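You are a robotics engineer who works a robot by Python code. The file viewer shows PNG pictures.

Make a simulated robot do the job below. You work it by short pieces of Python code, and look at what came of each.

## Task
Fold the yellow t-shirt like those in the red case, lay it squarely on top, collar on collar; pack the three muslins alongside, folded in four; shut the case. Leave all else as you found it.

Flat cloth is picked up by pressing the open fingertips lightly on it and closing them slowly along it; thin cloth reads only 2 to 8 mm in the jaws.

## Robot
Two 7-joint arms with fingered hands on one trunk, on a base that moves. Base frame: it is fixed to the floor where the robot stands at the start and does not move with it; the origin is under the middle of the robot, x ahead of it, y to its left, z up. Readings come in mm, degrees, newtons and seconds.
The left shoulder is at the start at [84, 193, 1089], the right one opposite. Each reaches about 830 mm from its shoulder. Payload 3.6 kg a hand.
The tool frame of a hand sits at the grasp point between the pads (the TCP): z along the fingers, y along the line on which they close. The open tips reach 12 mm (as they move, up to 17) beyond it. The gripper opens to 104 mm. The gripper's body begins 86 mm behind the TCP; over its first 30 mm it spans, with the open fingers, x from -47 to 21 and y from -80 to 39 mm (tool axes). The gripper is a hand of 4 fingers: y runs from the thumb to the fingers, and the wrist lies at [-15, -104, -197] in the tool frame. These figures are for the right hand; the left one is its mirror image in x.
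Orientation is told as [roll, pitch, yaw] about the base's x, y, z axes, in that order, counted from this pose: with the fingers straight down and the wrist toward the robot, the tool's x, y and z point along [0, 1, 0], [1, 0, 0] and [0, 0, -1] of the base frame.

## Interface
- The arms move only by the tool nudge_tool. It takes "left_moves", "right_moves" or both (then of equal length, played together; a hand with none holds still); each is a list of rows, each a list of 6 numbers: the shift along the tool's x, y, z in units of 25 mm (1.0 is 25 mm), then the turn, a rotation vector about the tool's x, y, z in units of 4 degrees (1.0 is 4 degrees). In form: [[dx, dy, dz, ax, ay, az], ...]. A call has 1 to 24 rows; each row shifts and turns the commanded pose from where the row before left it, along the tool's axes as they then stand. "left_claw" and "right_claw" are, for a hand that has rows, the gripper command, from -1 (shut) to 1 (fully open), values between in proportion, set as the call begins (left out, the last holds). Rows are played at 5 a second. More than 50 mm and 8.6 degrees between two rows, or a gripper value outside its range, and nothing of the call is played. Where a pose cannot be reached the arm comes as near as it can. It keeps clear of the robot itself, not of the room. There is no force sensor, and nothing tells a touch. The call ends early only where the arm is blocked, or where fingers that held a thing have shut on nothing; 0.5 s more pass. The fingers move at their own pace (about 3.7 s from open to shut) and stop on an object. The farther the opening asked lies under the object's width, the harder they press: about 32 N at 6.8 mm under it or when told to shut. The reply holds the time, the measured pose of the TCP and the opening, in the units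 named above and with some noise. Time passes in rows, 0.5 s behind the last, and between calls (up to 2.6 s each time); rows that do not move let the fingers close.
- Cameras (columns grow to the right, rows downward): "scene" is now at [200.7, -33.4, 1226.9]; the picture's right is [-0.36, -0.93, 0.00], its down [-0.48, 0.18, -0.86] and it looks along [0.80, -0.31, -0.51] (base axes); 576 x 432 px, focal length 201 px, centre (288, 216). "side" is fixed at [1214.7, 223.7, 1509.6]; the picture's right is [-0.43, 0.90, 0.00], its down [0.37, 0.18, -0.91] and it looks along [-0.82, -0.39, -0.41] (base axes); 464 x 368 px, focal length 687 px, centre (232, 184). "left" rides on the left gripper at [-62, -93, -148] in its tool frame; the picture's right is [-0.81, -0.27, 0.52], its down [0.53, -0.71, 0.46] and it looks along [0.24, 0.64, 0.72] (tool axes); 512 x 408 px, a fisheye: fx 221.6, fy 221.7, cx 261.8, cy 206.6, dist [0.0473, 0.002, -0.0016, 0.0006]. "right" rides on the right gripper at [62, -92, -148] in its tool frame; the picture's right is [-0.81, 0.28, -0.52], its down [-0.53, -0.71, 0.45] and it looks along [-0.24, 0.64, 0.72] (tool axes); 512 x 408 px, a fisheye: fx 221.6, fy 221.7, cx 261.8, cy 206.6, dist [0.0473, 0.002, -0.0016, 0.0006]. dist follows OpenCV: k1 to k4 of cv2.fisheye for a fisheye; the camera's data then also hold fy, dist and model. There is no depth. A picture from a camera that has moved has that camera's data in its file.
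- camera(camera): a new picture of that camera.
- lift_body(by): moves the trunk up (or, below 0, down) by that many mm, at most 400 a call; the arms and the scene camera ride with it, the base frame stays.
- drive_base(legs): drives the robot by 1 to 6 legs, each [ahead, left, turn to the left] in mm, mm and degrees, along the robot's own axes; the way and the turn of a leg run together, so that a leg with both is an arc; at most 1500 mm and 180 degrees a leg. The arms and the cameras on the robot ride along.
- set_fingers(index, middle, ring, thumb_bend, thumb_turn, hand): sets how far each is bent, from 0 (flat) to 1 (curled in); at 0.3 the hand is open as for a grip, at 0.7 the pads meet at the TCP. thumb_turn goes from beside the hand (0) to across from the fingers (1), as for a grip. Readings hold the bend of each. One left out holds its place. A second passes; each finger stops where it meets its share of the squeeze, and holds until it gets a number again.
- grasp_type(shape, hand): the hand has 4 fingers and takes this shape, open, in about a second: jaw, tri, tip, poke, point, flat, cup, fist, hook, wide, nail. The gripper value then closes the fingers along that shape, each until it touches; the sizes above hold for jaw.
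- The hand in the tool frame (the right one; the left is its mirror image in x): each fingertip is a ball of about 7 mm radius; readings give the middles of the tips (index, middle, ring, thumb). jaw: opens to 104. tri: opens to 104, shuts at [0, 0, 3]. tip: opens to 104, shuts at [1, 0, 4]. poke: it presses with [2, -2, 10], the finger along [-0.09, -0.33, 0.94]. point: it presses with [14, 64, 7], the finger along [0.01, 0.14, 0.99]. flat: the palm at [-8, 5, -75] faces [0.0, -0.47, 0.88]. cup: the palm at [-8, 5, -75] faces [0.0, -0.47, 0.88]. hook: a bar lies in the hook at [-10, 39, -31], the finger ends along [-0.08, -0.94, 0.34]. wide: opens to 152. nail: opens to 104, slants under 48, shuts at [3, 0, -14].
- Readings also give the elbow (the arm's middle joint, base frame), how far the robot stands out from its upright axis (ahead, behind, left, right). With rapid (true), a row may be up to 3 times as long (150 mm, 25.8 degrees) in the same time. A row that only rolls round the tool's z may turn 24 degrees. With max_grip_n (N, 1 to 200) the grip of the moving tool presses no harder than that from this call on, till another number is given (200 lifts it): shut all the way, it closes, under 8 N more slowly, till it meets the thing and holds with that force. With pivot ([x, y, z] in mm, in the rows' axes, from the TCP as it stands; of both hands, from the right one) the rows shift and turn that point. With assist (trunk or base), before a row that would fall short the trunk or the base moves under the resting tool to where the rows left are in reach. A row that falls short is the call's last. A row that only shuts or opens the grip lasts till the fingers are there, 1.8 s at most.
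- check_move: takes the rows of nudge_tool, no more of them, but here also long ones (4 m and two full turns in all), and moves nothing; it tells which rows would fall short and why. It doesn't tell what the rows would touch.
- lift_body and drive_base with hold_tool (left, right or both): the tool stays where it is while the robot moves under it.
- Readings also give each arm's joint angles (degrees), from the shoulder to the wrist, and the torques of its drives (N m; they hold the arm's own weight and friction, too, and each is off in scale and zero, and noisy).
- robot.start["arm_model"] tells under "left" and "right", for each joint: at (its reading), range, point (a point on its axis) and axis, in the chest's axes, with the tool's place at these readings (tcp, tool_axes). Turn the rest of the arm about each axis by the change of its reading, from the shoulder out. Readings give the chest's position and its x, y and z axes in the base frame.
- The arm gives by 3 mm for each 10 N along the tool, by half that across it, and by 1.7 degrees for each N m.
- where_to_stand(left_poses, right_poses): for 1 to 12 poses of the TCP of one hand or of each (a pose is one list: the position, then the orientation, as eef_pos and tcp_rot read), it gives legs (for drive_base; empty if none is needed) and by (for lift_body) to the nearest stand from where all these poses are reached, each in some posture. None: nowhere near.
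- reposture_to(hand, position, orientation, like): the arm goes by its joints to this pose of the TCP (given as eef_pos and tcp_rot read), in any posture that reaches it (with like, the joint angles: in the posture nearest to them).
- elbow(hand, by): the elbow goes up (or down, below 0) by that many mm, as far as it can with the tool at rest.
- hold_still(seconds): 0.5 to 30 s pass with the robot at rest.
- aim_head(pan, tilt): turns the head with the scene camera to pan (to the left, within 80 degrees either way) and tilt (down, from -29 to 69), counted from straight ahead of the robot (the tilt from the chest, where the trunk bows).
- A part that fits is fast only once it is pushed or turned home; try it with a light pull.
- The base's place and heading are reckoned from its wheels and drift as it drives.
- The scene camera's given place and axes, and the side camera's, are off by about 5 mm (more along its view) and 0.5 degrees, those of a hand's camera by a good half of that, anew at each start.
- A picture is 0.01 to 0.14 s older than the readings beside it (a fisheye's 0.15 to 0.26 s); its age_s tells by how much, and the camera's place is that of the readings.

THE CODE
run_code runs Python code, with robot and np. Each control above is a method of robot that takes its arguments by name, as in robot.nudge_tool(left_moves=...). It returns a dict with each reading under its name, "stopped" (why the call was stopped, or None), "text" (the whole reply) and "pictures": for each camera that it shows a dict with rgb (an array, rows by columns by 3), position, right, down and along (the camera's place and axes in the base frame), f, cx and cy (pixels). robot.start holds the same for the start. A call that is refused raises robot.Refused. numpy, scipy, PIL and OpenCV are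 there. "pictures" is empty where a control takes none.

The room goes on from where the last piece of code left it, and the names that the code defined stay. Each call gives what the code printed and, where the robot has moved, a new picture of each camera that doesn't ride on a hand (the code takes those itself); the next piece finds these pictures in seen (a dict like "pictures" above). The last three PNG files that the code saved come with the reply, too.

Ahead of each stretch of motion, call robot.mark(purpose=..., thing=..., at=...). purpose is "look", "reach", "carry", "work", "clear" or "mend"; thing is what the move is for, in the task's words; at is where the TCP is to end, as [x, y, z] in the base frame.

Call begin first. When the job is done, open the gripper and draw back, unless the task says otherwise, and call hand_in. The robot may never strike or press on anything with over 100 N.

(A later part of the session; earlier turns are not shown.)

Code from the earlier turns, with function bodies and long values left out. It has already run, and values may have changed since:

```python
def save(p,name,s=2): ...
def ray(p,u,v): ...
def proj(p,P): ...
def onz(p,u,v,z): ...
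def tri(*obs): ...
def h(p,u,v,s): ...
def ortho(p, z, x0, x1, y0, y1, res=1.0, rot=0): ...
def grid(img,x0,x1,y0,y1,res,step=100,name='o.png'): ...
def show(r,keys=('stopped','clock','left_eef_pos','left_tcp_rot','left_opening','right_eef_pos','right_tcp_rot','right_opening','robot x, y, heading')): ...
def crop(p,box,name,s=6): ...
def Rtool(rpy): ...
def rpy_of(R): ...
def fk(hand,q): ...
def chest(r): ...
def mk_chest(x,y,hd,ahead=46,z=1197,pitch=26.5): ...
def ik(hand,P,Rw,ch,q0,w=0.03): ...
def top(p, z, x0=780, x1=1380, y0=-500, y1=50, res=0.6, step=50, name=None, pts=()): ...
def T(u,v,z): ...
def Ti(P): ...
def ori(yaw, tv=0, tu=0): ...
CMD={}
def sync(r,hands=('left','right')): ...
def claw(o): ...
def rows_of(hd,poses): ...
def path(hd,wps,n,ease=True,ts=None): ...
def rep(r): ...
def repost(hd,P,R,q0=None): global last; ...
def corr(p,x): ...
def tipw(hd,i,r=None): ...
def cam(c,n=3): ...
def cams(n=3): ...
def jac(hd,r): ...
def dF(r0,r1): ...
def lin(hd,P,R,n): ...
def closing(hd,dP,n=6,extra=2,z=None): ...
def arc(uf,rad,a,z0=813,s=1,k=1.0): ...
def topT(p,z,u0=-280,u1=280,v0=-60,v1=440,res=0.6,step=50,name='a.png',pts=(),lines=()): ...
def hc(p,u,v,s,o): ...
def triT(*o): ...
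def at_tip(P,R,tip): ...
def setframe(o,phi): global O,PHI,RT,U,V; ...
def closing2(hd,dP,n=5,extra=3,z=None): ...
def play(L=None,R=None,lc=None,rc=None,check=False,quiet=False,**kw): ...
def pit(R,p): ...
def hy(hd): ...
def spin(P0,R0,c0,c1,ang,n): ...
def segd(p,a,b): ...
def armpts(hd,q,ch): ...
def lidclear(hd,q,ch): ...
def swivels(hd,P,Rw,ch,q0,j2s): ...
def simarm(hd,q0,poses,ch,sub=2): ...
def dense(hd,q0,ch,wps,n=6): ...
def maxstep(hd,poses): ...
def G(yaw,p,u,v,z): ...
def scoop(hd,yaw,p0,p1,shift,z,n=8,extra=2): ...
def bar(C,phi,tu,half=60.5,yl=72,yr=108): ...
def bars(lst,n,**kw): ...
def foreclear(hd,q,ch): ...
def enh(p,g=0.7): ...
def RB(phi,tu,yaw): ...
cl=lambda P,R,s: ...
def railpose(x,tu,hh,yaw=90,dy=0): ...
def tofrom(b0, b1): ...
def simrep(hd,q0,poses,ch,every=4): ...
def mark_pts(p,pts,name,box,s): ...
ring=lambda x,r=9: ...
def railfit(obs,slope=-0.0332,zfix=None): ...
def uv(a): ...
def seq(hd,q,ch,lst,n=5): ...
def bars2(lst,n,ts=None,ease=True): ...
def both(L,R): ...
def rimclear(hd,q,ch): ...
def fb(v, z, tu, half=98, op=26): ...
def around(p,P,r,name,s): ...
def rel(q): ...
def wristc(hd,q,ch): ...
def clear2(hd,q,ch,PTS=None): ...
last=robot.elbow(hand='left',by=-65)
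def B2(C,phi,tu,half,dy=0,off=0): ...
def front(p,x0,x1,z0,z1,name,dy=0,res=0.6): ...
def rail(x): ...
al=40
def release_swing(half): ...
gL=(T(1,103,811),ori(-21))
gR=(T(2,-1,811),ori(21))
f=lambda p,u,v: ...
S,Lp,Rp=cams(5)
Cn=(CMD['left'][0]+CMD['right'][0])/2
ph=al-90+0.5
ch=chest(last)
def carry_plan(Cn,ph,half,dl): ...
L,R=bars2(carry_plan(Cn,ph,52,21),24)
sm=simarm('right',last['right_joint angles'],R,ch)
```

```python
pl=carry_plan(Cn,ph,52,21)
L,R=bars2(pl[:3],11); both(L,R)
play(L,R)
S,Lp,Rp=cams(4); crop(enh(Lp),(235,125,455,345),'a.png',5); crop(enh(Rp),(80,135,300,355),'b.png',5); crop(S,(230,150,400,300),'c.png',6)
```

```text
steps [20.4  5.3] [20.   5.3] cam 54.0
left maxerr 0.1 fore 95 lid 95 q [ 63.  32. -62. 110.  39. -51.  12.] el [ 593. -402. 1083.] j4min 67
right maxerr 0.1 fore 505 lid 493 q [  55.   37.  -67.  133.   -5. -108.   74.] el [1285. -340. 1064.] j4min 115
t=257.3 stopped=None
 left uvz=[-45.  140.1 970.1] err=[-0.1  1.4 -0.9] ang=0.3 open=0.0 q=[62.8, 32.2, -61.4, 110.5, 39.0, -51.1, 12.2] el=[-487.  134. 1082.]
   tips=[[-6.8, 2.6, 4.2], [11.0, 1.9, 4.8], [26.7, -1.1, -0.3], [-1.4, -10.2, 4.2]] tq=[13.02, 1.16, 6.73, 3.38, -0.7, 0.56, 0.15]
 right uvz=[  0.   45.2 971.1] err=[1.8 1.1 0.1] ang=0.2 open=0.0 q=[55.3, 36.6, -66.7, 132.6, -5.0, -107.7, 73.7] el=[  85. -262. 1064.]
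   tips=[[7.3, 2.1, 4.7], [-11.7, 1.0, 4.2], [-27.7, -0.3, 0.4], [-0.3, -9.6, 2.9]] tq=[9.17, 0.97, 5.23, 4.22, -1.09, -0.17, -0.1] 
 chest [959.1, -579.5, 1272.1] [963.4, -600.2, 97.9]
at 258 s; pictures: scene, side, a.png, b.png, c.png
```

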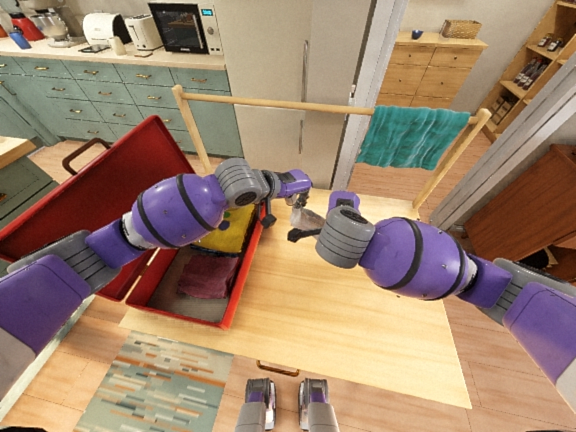

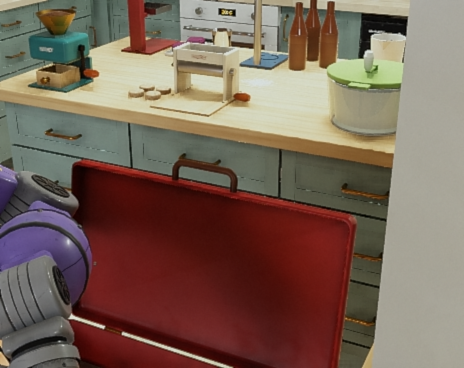

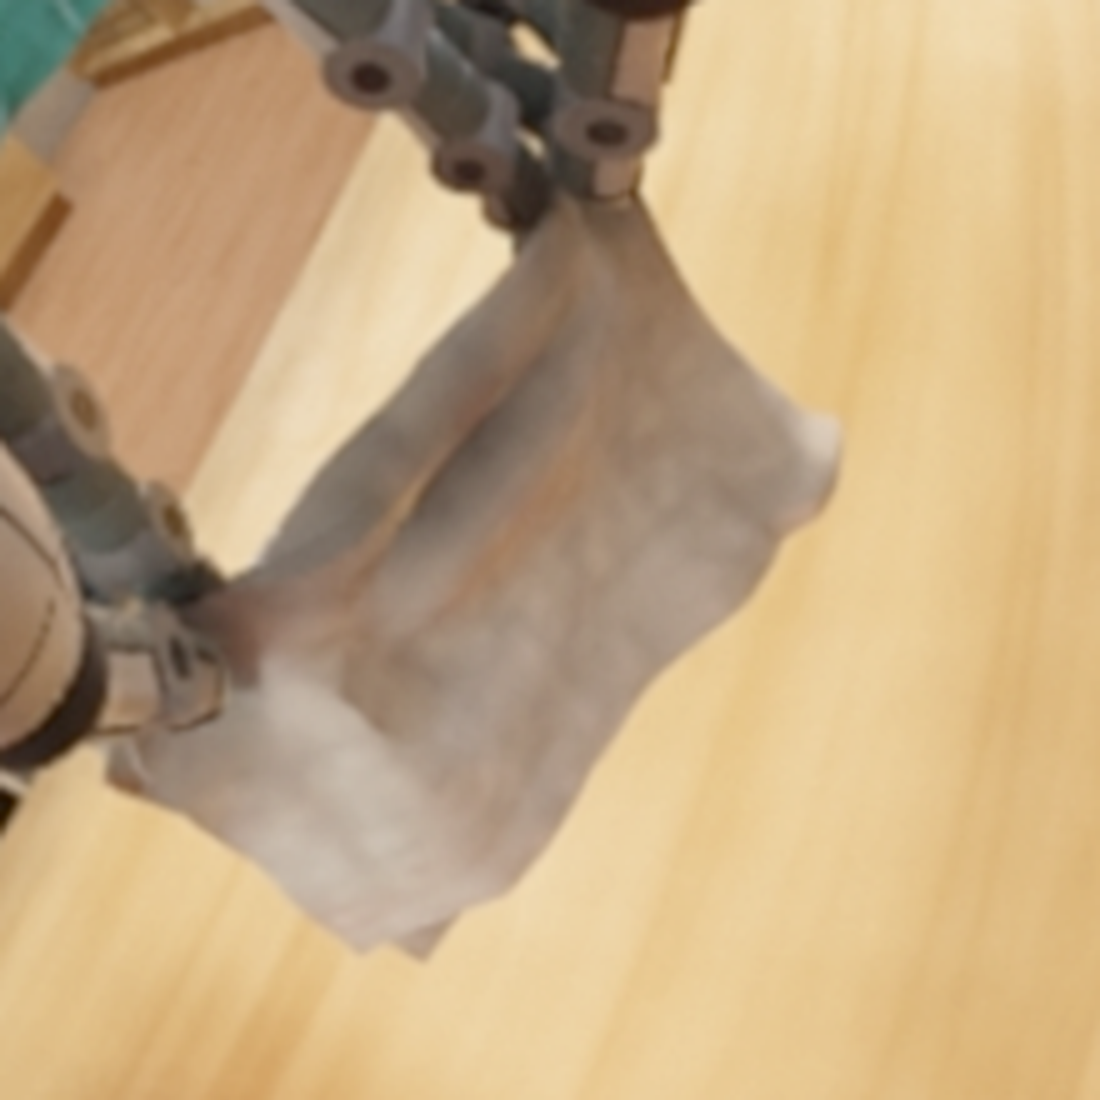

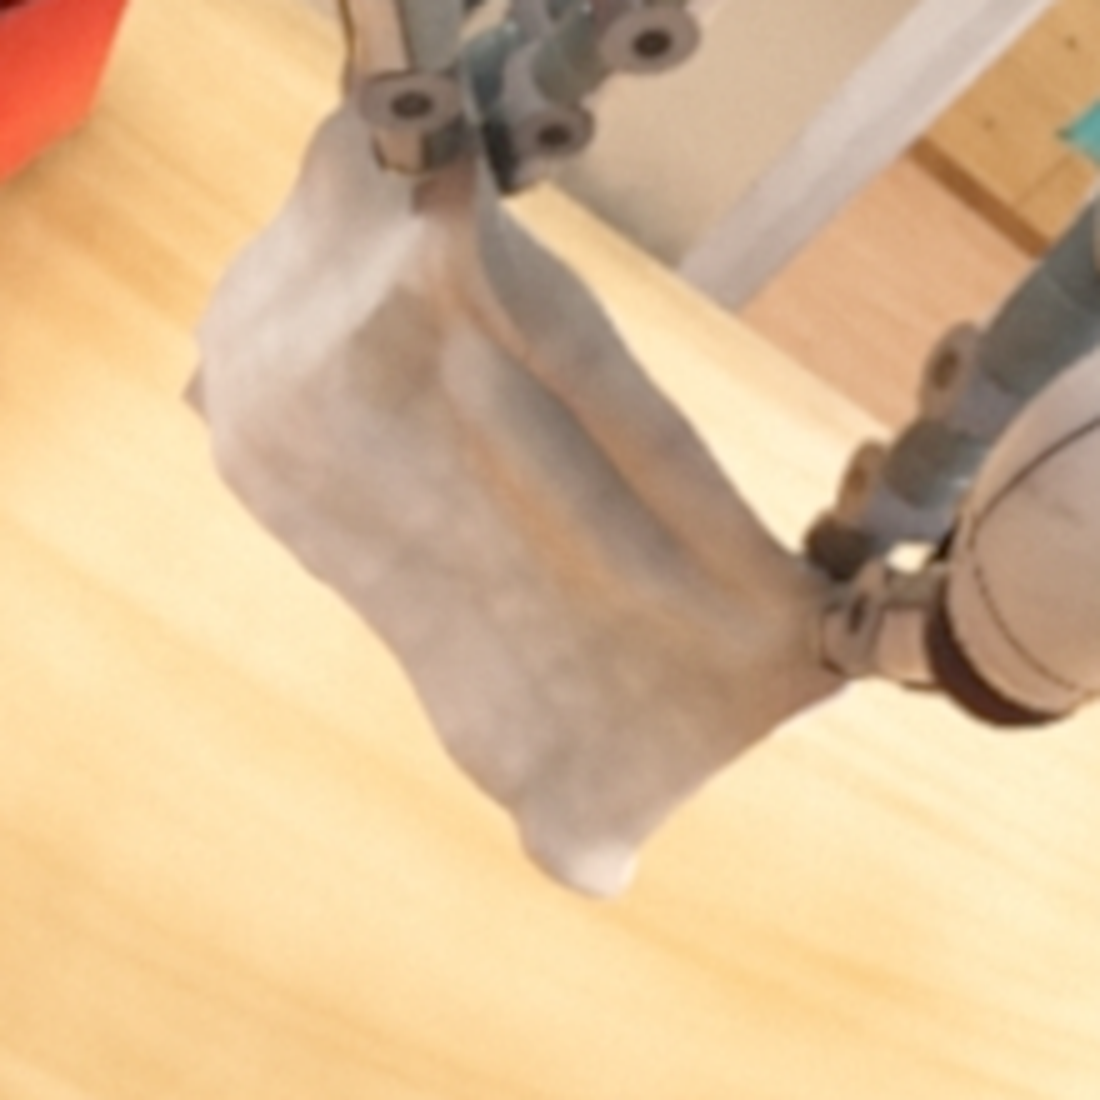

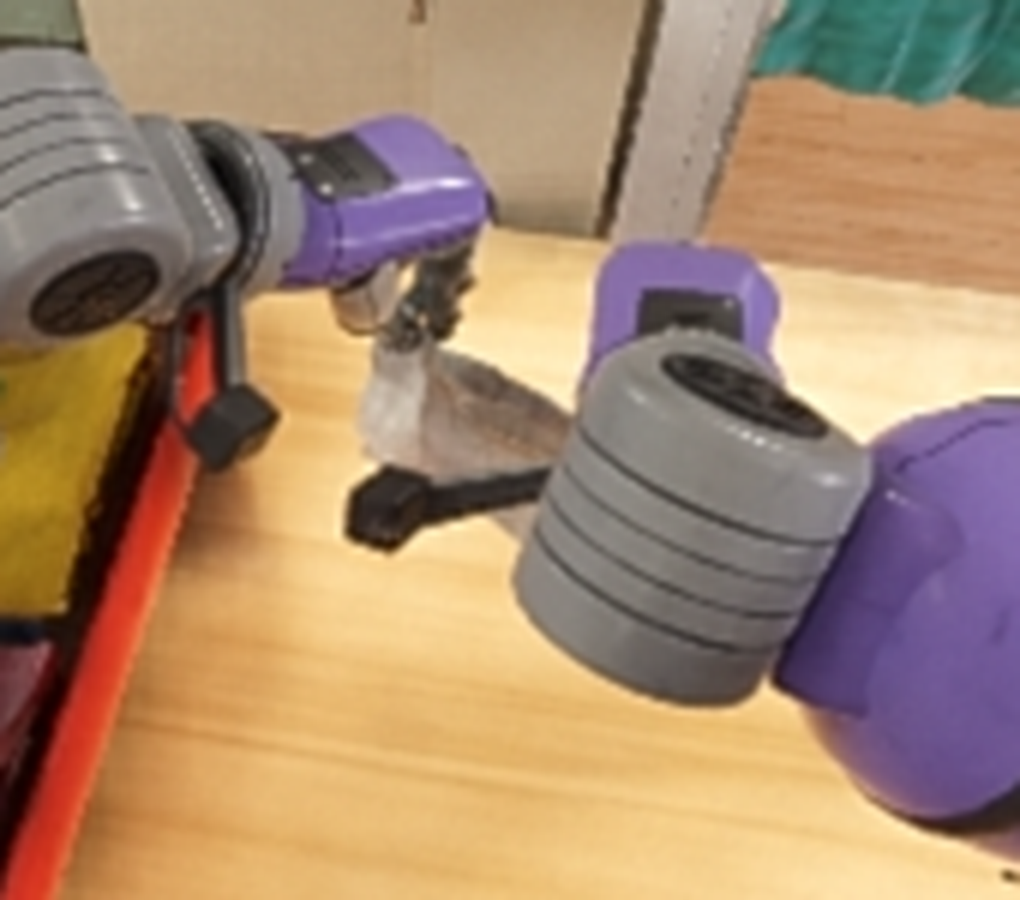

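```python
setframe((0,0),0)
robot.mark(purpose='carry',thing='white muslin',at=[740,-172,980])
last=robot.elbow(hand='left',by=-65)
L,R=bars2([([890,-148,1003],-10,23,54,20,2),([780,-155,1003],-4,23,55,19,7),([700,-162,992],-3,20,55,19,11),([684,-168,980],-3,20,55,19,12)],14)
both(L,R); sm=simarm('left',last['left_joint angles'],L,chest(last)); c=np.min([clear2('left',q,chest(last)) for q,e in sm],0); print(c)
if c[1]>76:
    play(L,R)
    S,Lp,Rp=cams(3); save(enh(Lp),'l.png',2); save(enh(Rp),'r.png',2)
```

```text
steps [28.4  4.8] [27.8  4.3] cam 54.0
left maxerr 0.0 fore 80 lid 80 q [ 15.  52.  -3. 122.  41. -50.  12.] el [ 521. -600. 1071.] j4min 114
right maxerr 0.0 fore 306 lid 219 q [ 68.  -1. -78. 100.  -2. -92.  59.] el [1080. -295. 1074.] j4min 100
[124  80 102]
t=262.2 stopped=None
 left uvz=[ 629.1 -164.8  980.4] err=[0.  0.3 0.4] ang=0.3 open=0.0 q=[15.2, 50.7, -2.5, 122.4, 41.2, -50.7, 11.0] el=[ 524. -600. 1066.]
   tips=[[-7.3, 3.3, 4.5], [11.0, 1.9, 4.8], [26.7, -1.1, -0.3], [-1.4, -10.2, 4.2]] tq=[6.4, 9.44, 7.24, 2.39, -1.43, 0.66, 0.04]
 right uvz=[ 737.6 -170.   980.2] err=[-1.3  0.9  0.2] ang=0.1 open=0.0 q=[68.2, -0.9, -78.1, 100.1, -1.7, -91.2, 58.8] el=[1079. -295. 1075.]
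   tips=[[7.6, 2.8, 3.8], [-11.7, 1.0, 4.2], [-27.7, -0.3, 0.4], [-0.3, -9.6, 2.9]] tq=[10.71, -2.82, 6.25, 4.31, -0.9, -0.55, -0.34] 
 chest [958.7, -579.6, 1272.0] [963.4, -600.2, 97.9]
at 262 s; pictures: scene, side, l.png, r.png
```

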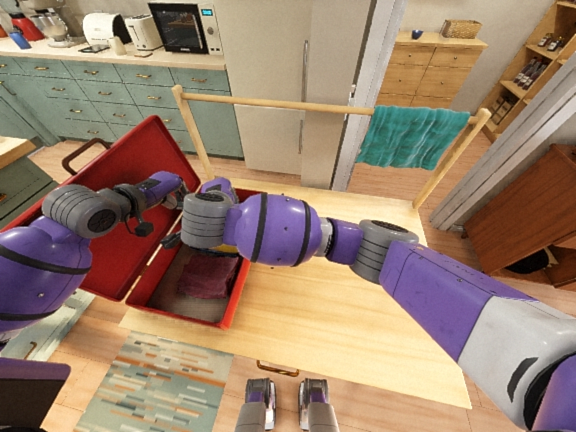

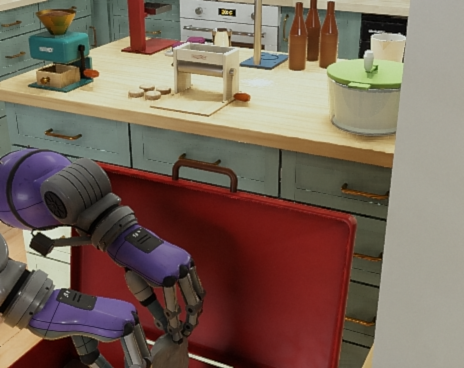

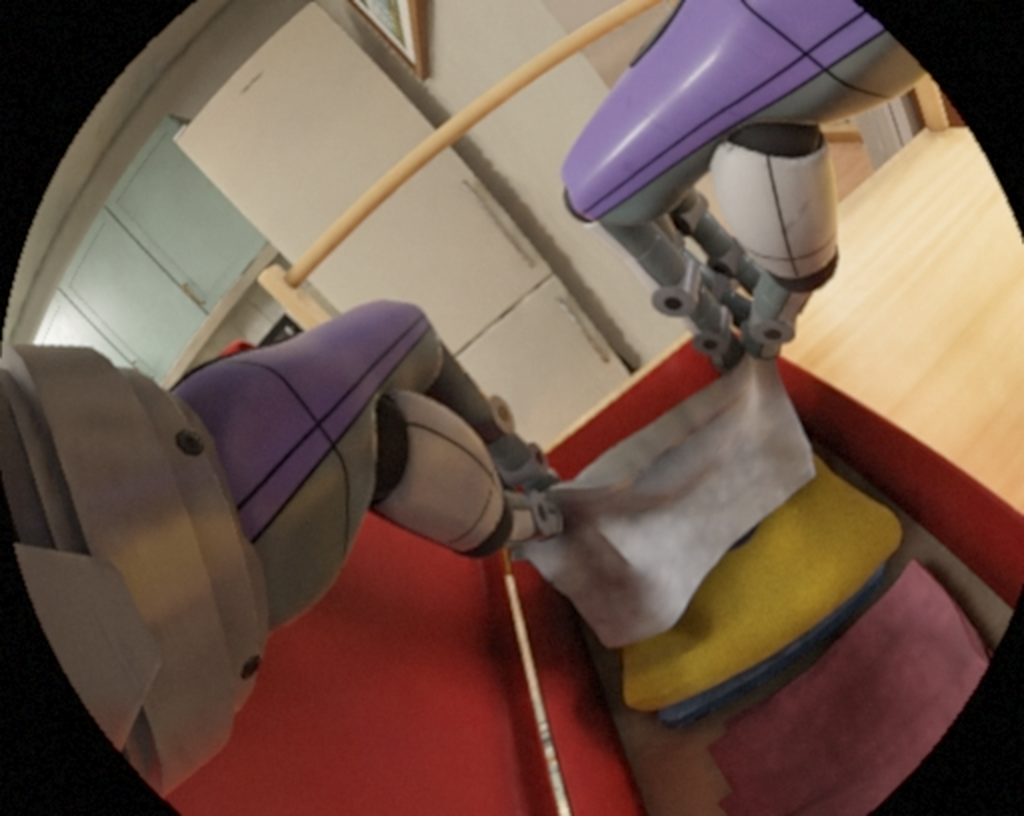

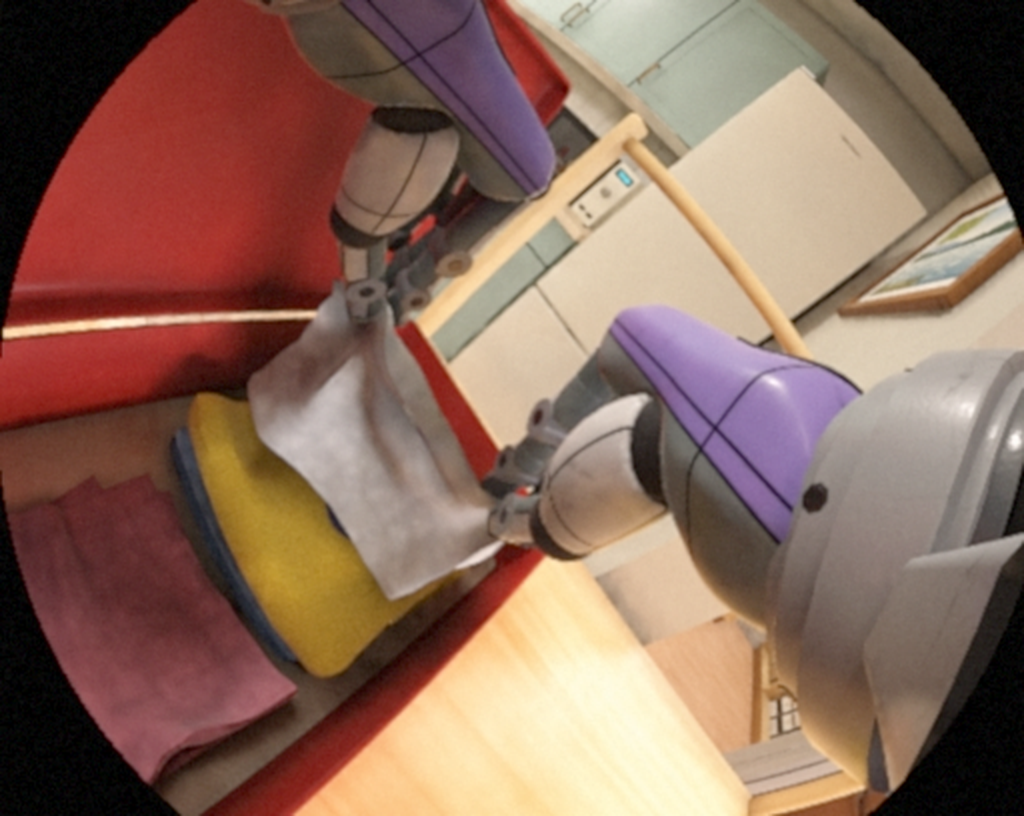

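```python
S,Lp,Rp=cams(8)
top(enh(Rp,.55),810,560,800,-340,-190,0.25,step=20,name='a.png');top(enh(Lp,.55),810,560,800,-340,-190,0.25,step=20,name='b.png');top(enh(S,.55),810,560,800,-390,-210,0.25,step=20,name='c.png')
print('white',tri(h(Lp,608,646,2),h(Rp,247,380,2)),tri(h(Lp,815,473,2),h(Rp,389,601,2)))
print('pink corners',tri(h(Lp,708,747,2),h(Rp,148,474,2)),tri(h(Lp,720,804,2),h(Rp,93,476,2)),tri(h(Lp,914,562,2),h(Rp,298,690,2)))
```

```text
white (array([ 603.8, -187.7,  888.3]), [0.8, 0.7]) (array([ 749.1, -165.8,  861.4]), [0.3, 0.2])
pink corners (array([ 607.5, -237.8,  812.9]), [0.2, 0.2]) (array([ 599.6, -271. ,  816. ]), [0.1, 0.0]) (array([ 759.9, -230.1,  822.1]), [1.2, 1.2])
at 262 s; pictures: a.png, b.png, c.png
```

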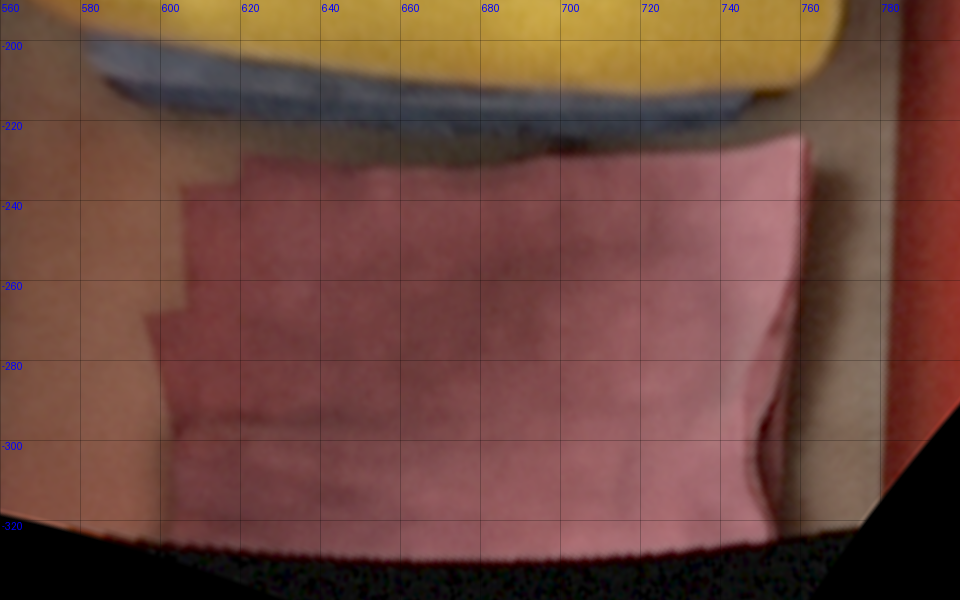

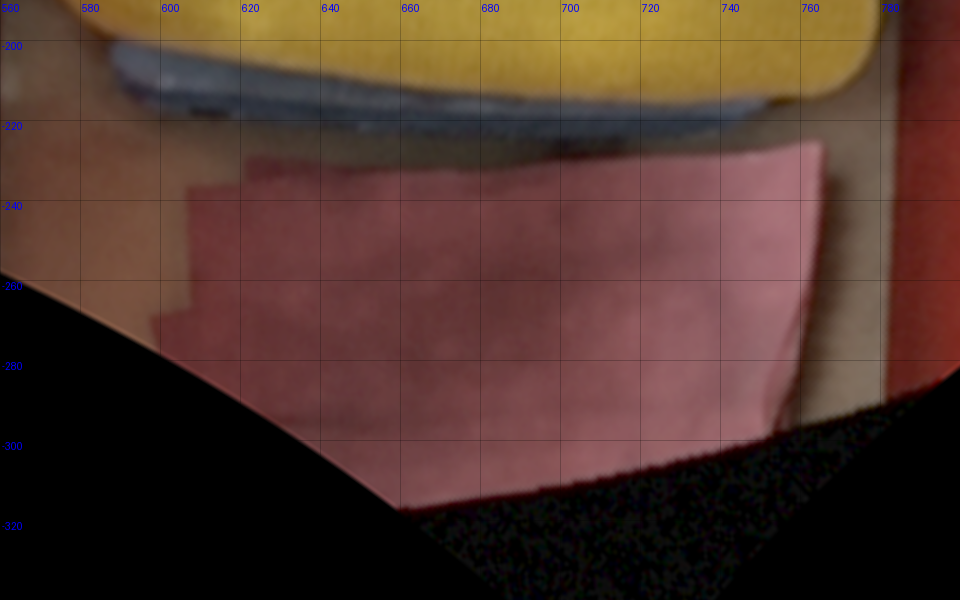

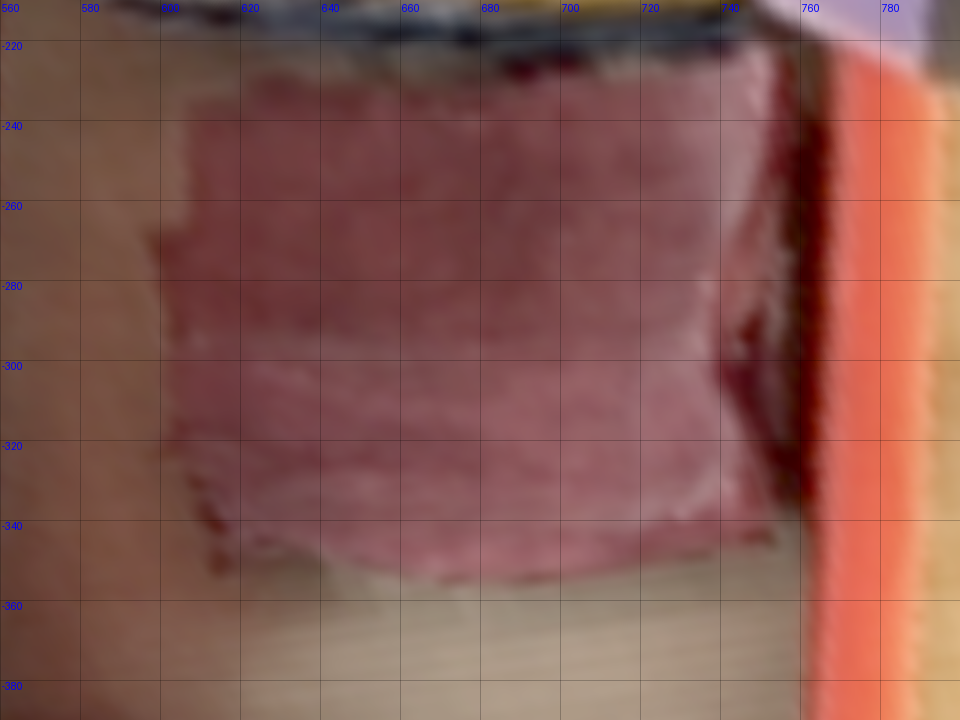

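```python
def case_lay(x,half,dl,off,zf,yf=-336):
    return [([x+2,-172,962],-3,19,half,dl,off),([x+1,-202,950],-3,17,half,dl,off),([x,-242,922],-3,14,half,dl,off),([x,-278,zf+47],-3,11,half,dl,off),([x,-308,zf+17],-3,8,half,dl,off),([x,yf,zf],-3,6,half,dl,off)]
L,R=bars2(case_lay(683,55,19,12,831),17); both(L,R); ch=chest(last)
sm=simarm('left',last['left_joint angles'],L,ch); c=np.min([clear2('left',q,ch) for q,e in sm],0); print(c,[clear2('left',q,ch)[1] for q,e in sm])
for s in swivels('left',*CMD['left'],ch,np.array(last['left_joint angles']),[45,39,33]):
    sm=simarm('left',s[0],L,ch); print(s[2],np.min([clear2('left',q,ch) for q,e in sm],0))
```

```text
steps [17.9  1.1] [17.9  1.1] cam 56.0
left maxerr 0.2 fore 79 lid 78 q [-23.  48.   7. 125.  36. -37.   6.] el [ 548. -730. 1090.] j4min 121
right maxerr 0.2 fore 284 lid 207 q [ 48.  -3. -92.  99. -10. -90.  73.] el [1081. -381. 1000.] j4min 99
[200  79  78] [79, 79, 80, 82, 84, 86, 88, 89, 91, 89, 87, 87, 88, 90, 93, 94, 96]
[ 544. -599. 1045.] [200  83  78]
[ 566. -595. 1024.] [202  87  78]
[ 590. -588. 1006.] [202  87  78]
at 262 s; pictures: none, as the robot has not moved
```

```python
robot.mark(purpose='carry',thing='white muslin',at=[738,-339,831])
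play(L,R)
S,Lp,Rp=cams(4); save(enh(Lp),'l.png',2); save(enh(Rp),'r.png',2); crop(enh(S),(150,220,270,330),'a.png',8)
```

```text
t=266.1 stopped=None
 left uvz=[ 628.2 -332.7  832. ] err=[0.1 0.4 1. ] ang=0.2 open=0.0 q=[-22.8, 48.6, 6.6, 124.7, 35.8, -36.6, 6.2] el=[ 547. -729. 1092.]
   tips=[[-7.3, 3.3, 4.5], [11.0, 1.9, 4.8], [26.7, -1.1, -0.3], [-1.4, -10.2, 4.2]] tq=[0.65, 6.88, 6.56, 3.2, -1.0, 0.62, 0.05]
 right uvz=[ 736.5 -337.5  831.5] err=[-1.4  1.4  0.5] ang=0.2 open=0.0 q=[48.3, -2.8, -91.7, 98.3, -10.2, -90.2, 73.0] el=[1080. -382. 1000.]
   tips=[[7.6, 2.8, 3.8], [-11.7, 1.0, 4.2], [-27.7, -0.3, 0.4], [-0.3, -9.6, 2.9]] tq=[5.76, -4.34, 3.43, 5.55, -0.22, -0.6, -0.26] 
 chest [958.9, -579.6, 1272.0] [963.4, -600.2, 97.9]
at 266 s; pictures: scene, side, l.png, r.png, a.png
```

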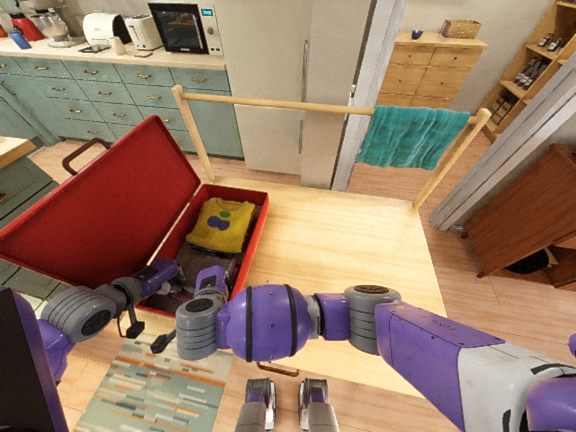

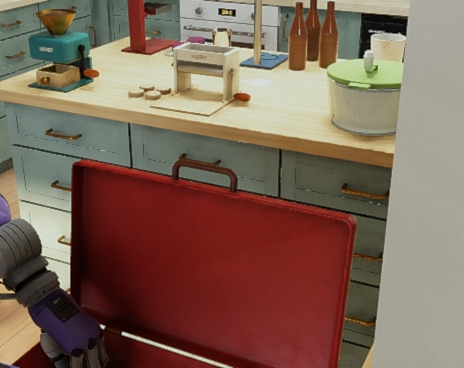

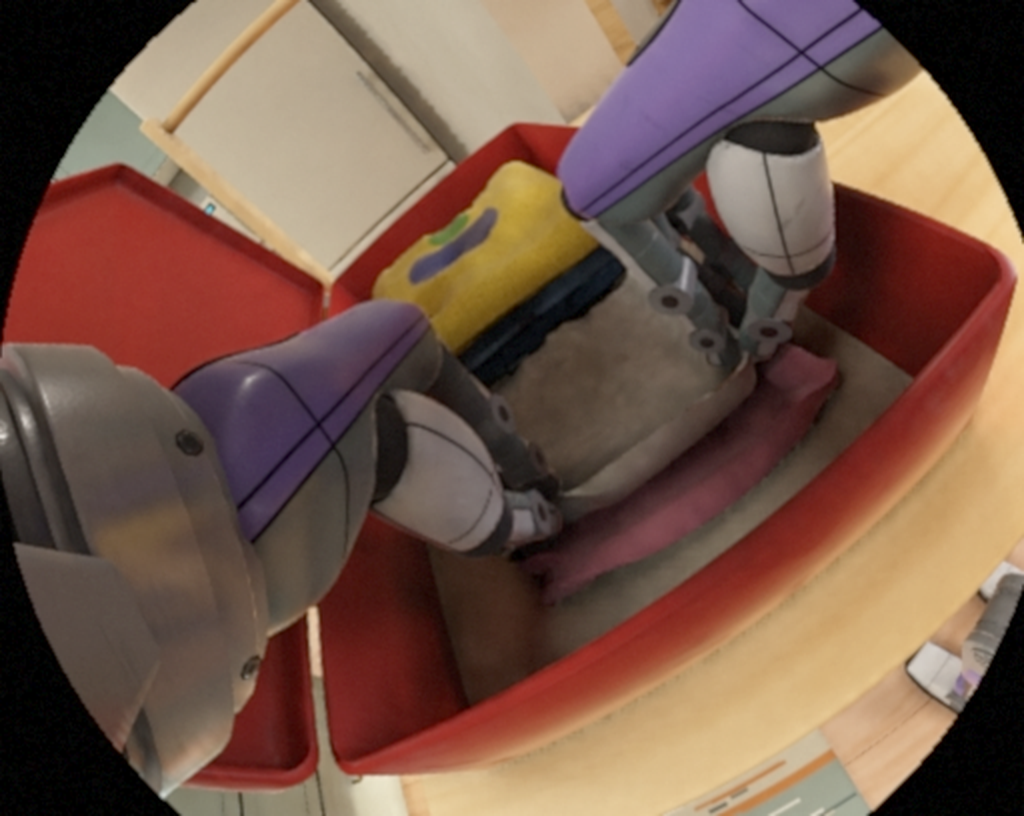

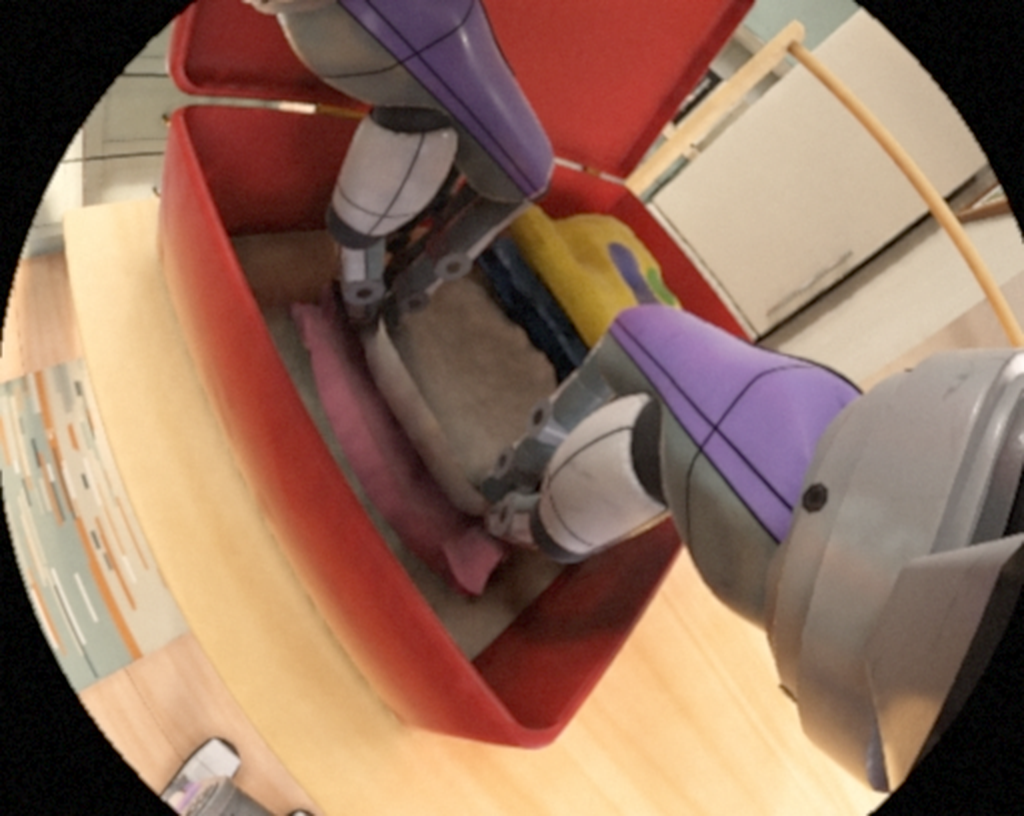

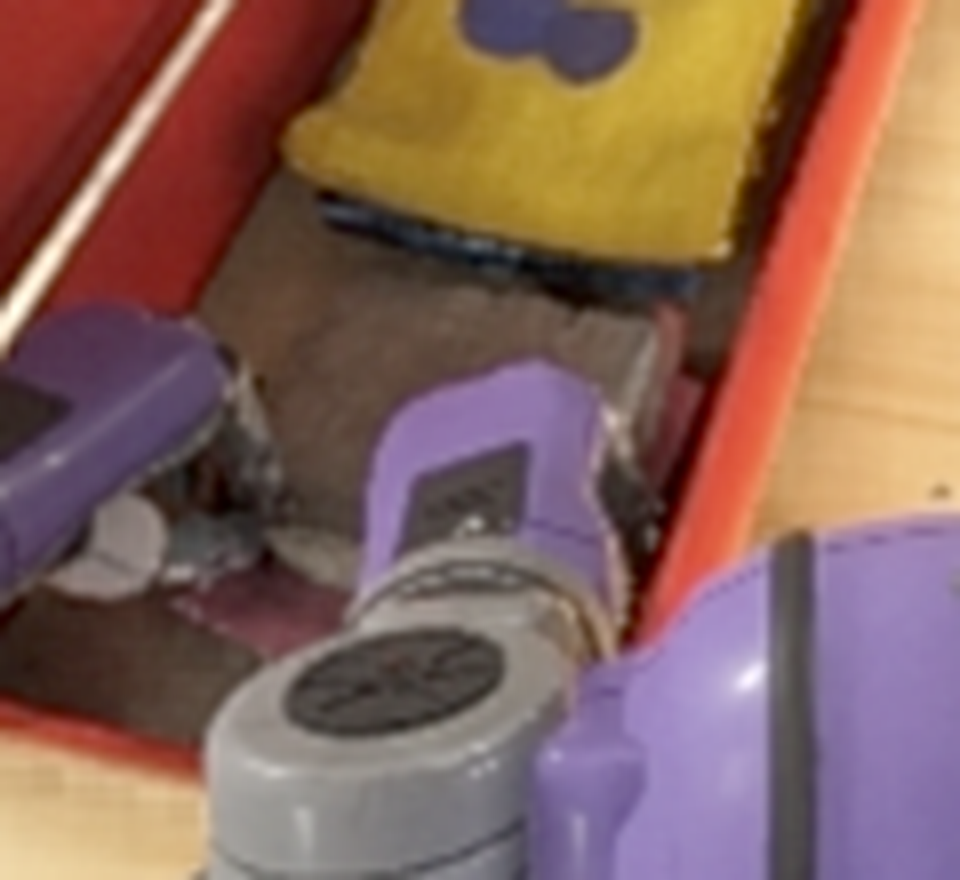

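```python
def release_case(x,half,dl,off,zf,yf,out):
    L1,R1=bars2([([x,yf-13,zf-1],-3,2,half,dl,off)],4,ease=False)
    sv=dict(CMD); CMD['left']=L1[-1];CMD['right']=R1[-1]
    L2_,R2_=bars2([([x+2,yf-8,zf+45],-3,5,half,dl,off)]+out,13)
    CMD.update(sv); return [CMD['left']]*2+L1+L2_,[CMD['right']]*2+R1+R2_
L,R=release_case(683,55,19,12,831,-336,[([715,-275,955],-3,17,62,15,10),([815,-165,1050],-2,32,76,8,5)])
both(L,R); sm=simarm('left',last['left_joint angles'],L,ch); print(np.min([clear2('left',q,ch) for q,e in sm],0),max(q[3] for q,e in sm))
robot.mark(purpose='clear',thing='white muslin',at=list(map(float,R[-1][0].round())))
play(L,R,lc=28,rc=28)
S,Lp,Rp=cams(8); crop(enh(S),(150,220,270,330),'a.png',8)
top(enh(S,.55),818,550,800,-420,-200,0.28,step=20,name='b.png'); save(enh(Rp),'r.png',2)
```

```text
steps [33.1  3.5] [34.8  3.9] cam 54.0
left maxerr 0.0 fore 96 lid 78 q [ 21.  34. -12. 140.  13. -65.  25.] el [ 593. -566. 1006.] j4min 125
right maxerr 0.0 fore 285 lid 206 q [  66.   19.  -77.  131.  -16. -109.   66.] el [1189. -290. 1073.] j4min 99
[179  96  78] 141.24922862649098
t=271.2 stopped=None
 left uvz=[ 738.7 -161.3 1049.4] err=[-0.3  1.  -0.6] ang=0.2 open=26.7 q=[21.2, 33.3, -11.9, 139.6, 13.2, -64.8, 24.1] el=[ 594. -565. 1005.]
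   tips=[[-5.9, 21.9, 4.2], [11.6, 20.4, 4.0], [26.6, 21.4, 0.9], [0.1, -22.2, 3.0]] tq=[5.77, 3.95, 3.76, 4.98, -0.53, 1.02, 0.27]
 right uvz=[ 891.8 -165.8 1049.5] err=[ 0.8  1.9 -0.5] ang=0.3 open=27.4 q=[66.7, 19.4, -77.3, 130.7, -15.5, -108.9, 66.1] el=[1190. -290. 1074.]
   tips=[[5.3, 20.9, 4.2], [-10.7, 21.9, 4.4], [-27.1, 20.7, 0.6], [0.3, -21.7, 3.3]] tq=[10.53, -2.45, 5.51, 3.86, -1.38, 0.32, -0.06] 
 chest [958.6, -579.6, 1272.0] [963.3, -600.2, 97.9]
at 271 s; pictures: scene, side, a.png, b.png, r.png
```

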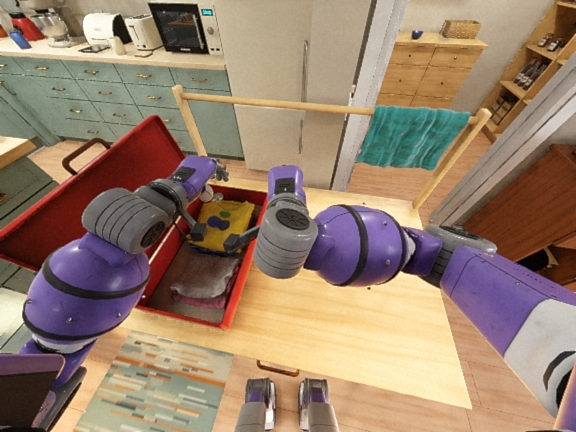

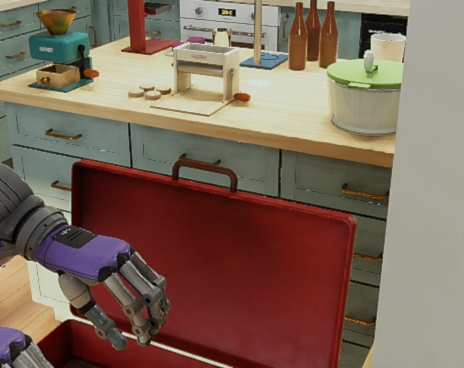

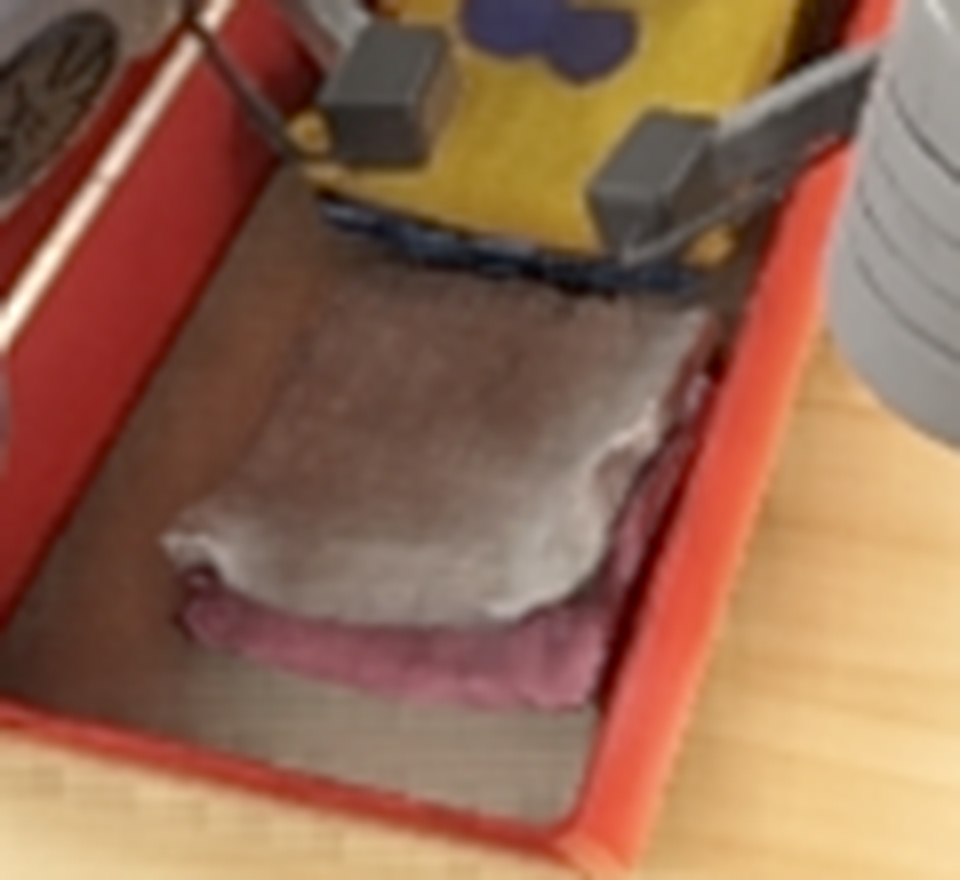

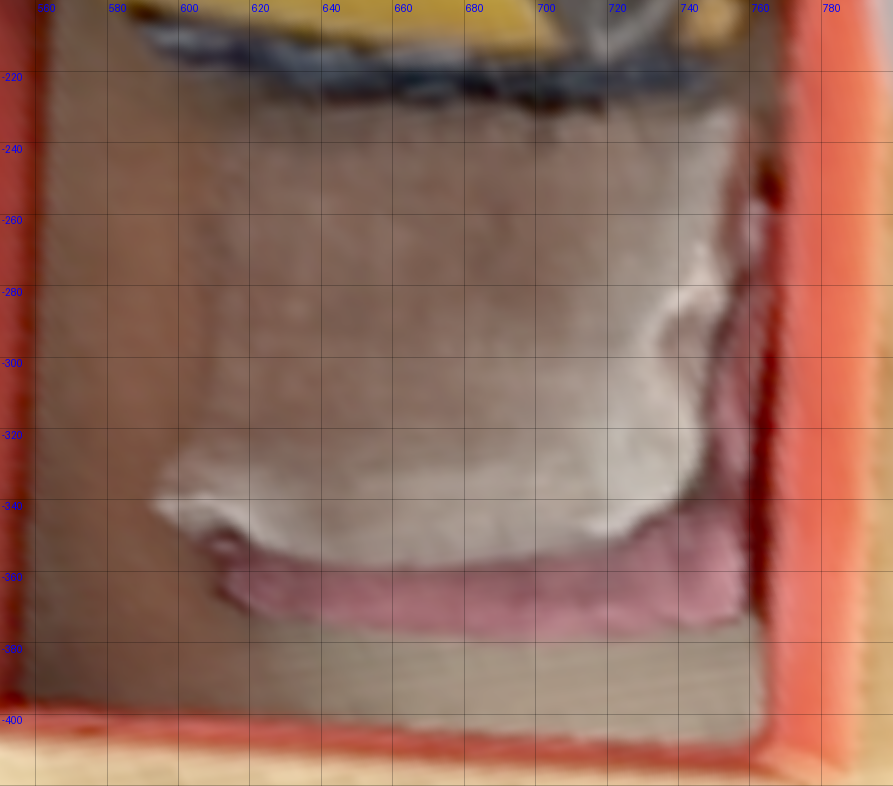

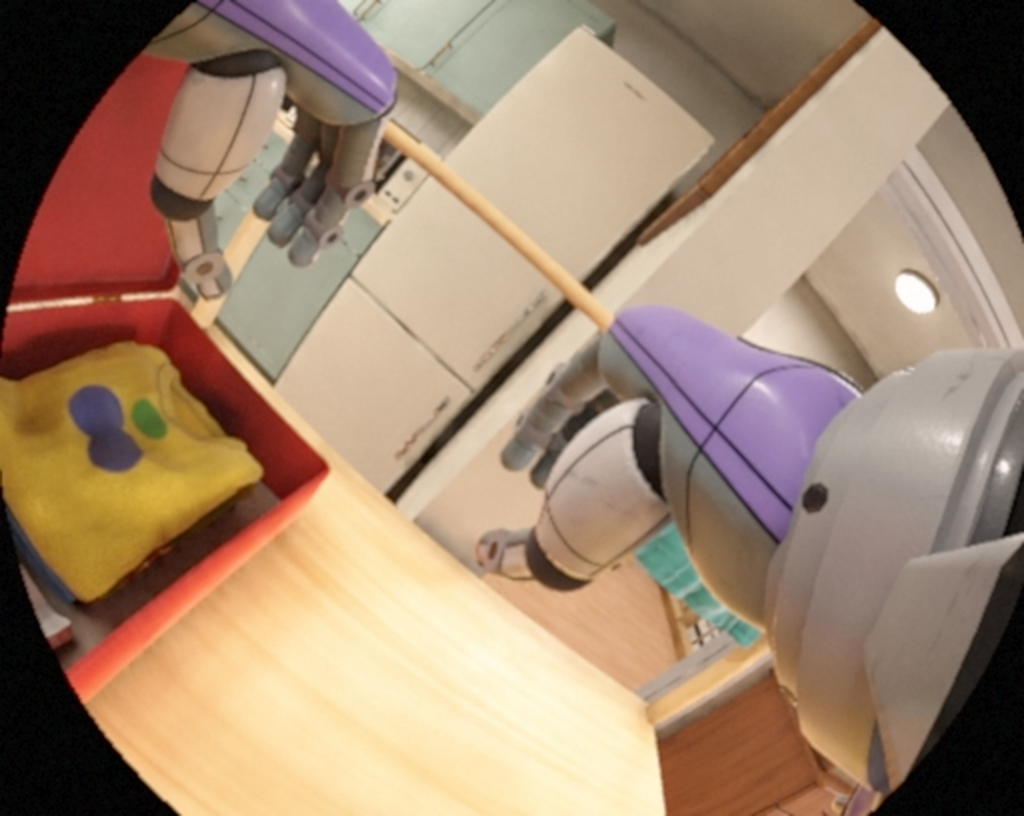

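```python
xl,xr,tl,tr=1119,1297,50,46
L=path('left',[([900,-70,1130],RB(-2,44,88)),railpose(xl-45,tl,105),railpose(xl,tl,60)],15)
R=path('right',[([1070,-78,1130],RB(-2,42,96)),railpose(xr-45,tr,105),railpose(xr,tr,60)],15)
both(L,R)
ch=chest(last)
sm=simarm('left',last['left_joint angles'],L+[railpose(xl,tl,a) for a in(40,20,1)],ch); print([(q.round().astype(int).tolist(),round(e,1)) for q,e in sm[-6:]])
print(robot.check_move(left_moves=rows_of('left',L+[railpose(xl,tl,a) for a in(40,20,1)]),right_moves=rows_of('right',R+[railpose(xr,tr,a) for a in(40,20,1)]))['text'])
```

```text
steps [40.9  2.2] [43.2  2.2] cam 55.0
left maxerr 0.0 fore 159 lid 159 q [ 72. -23. -54.  67. -36. -61.  60.] el [ 872. -331. 1121.] j4min 67
right maxerr 0.0 fore 450 lid 400 q [ 66.  82. -51. 110.   7. -37.  80.] el [1441. -429. 1237.] j4min 110
[([65, -22, -46, 82, -37, -63, 46], np.float64(0.0)), ([69, -22, -50, 74, -37, -62, 53], np.float64(0.0)), ([72, -23, -54, 67, -36, -61, 60], np.float64(0.0)), ([74, -23, -55, 62, -36, -58, 64], np.float64(0.0)), ([78, -23, -58, 55, -35, -56, 70], np.float64(0.2)), ([83, -23, -66, 48, -30, -54, 79], np.float64(0.0))]
every row is in reach
left fingertips at the last pose, as now bent (base frame): [[1124.0, 107.0, 1145.0], [1107.0, 107.0, 1145.0], [1091.0, 105.0, 1148.0], [1117.0, 79.0, 1113.0]]
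right fingertips at the last pose, as now bent (base frame): [[1293.0, 102.0, 1145.0], [1310.0, 101.0, 1145.0], [1325.0, 99.0, 1147.0], [1298.0, 71.0, 1115.0]]
at 271 s; pictures: scene, side
```

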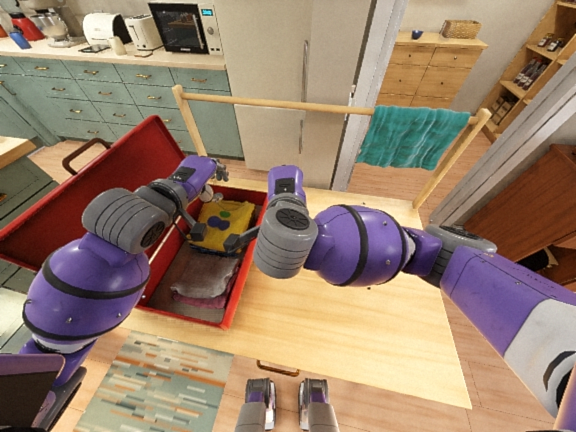

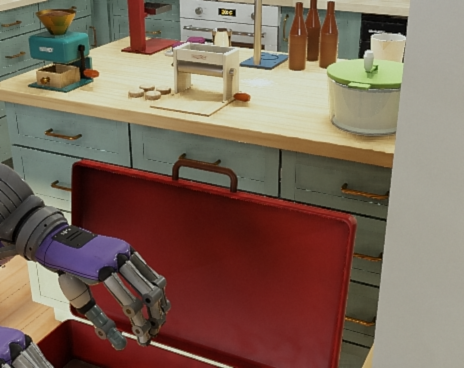

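```python
tl=tr=49
L=path('left',[([900,-70,1130],RB(-2,44,88)),railpose(xl-45,tl,105),railpose(xl,tl,60)],15)
R=path('right',[([1072,-78,1130],RB(-2,44,96)),railpose(xr-45,tr,105),railpose(xr,tr,60)],15)
both(L,R)
robot.mark(purpose='reach',thing='teal muslin',at=list(map(float,railpose(xr,tr,1)[0].round())))
play(L,R,lc=50,rc=50)
S,Lp,Rp=cams(4); save(Lp,'l.png',2); save(Rp,'r.png',2); top(enh(S,.55),818,550,800,-420,-200,0.28,step=20,name='b.png')
```

```text
steps [41.   2.2] [42.8  2.5] cam 52.0
left maxerr 0.1 fore 160 lid 160 q [ 74. -23. -54.  67. -34. -62.  60.] el [ 872. -329. 1126.] j4min 67
right maxerr 0.0 fore 450 lid 400 q [ 65.  83. -53. 111.  -3. -36.  89.] el [1442. -433. 1238.] j4min 111
t=274.6 stopped=None
 left uvz=[1117.    46.2 1170.2] err=[-0.4  1.9 -2.2] ang=0.1 open=49.5 q=[90.8, -15.3, -77.5, 66.7, -13.9, -69.7, 79.2] el=[ 834. -292. 1188.]
   tips=[[-6.3, 31.5, 4.8], [10.9, 32.5, 4.6], [27.0, 31.5, 0.3], [0.2, -33.0, 2.4]] tq=[14.49, -3.31, 6.03, 2.69, -1.2, 0.17, 0.19]
 right uvz=[1296.9   39.6 1170.6] err=[ 1.5  1.2 -1.8] ang=0.3 open=49.2 q=[66.6, 82.9, -54.0, 110.4, -2.1, -36.1, 88.3] el=[1442. -432. 1238.]
   tips=[[6.4, 31.6, 4.7], [-11.4, 32.6, 4.2], [-26.9, 33.5, 0.2], [0.4, -32.7, 3.3]] tq=[8.81, 5.87, 9.16, 1.03, -0.76, 0.08, -0.09] 
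 chest [959.1, -579.1, 1271.6] [963.4, -600.2, 97.9]
at 275 s; pictures: scene, side, l.png, r.png, b.png
```

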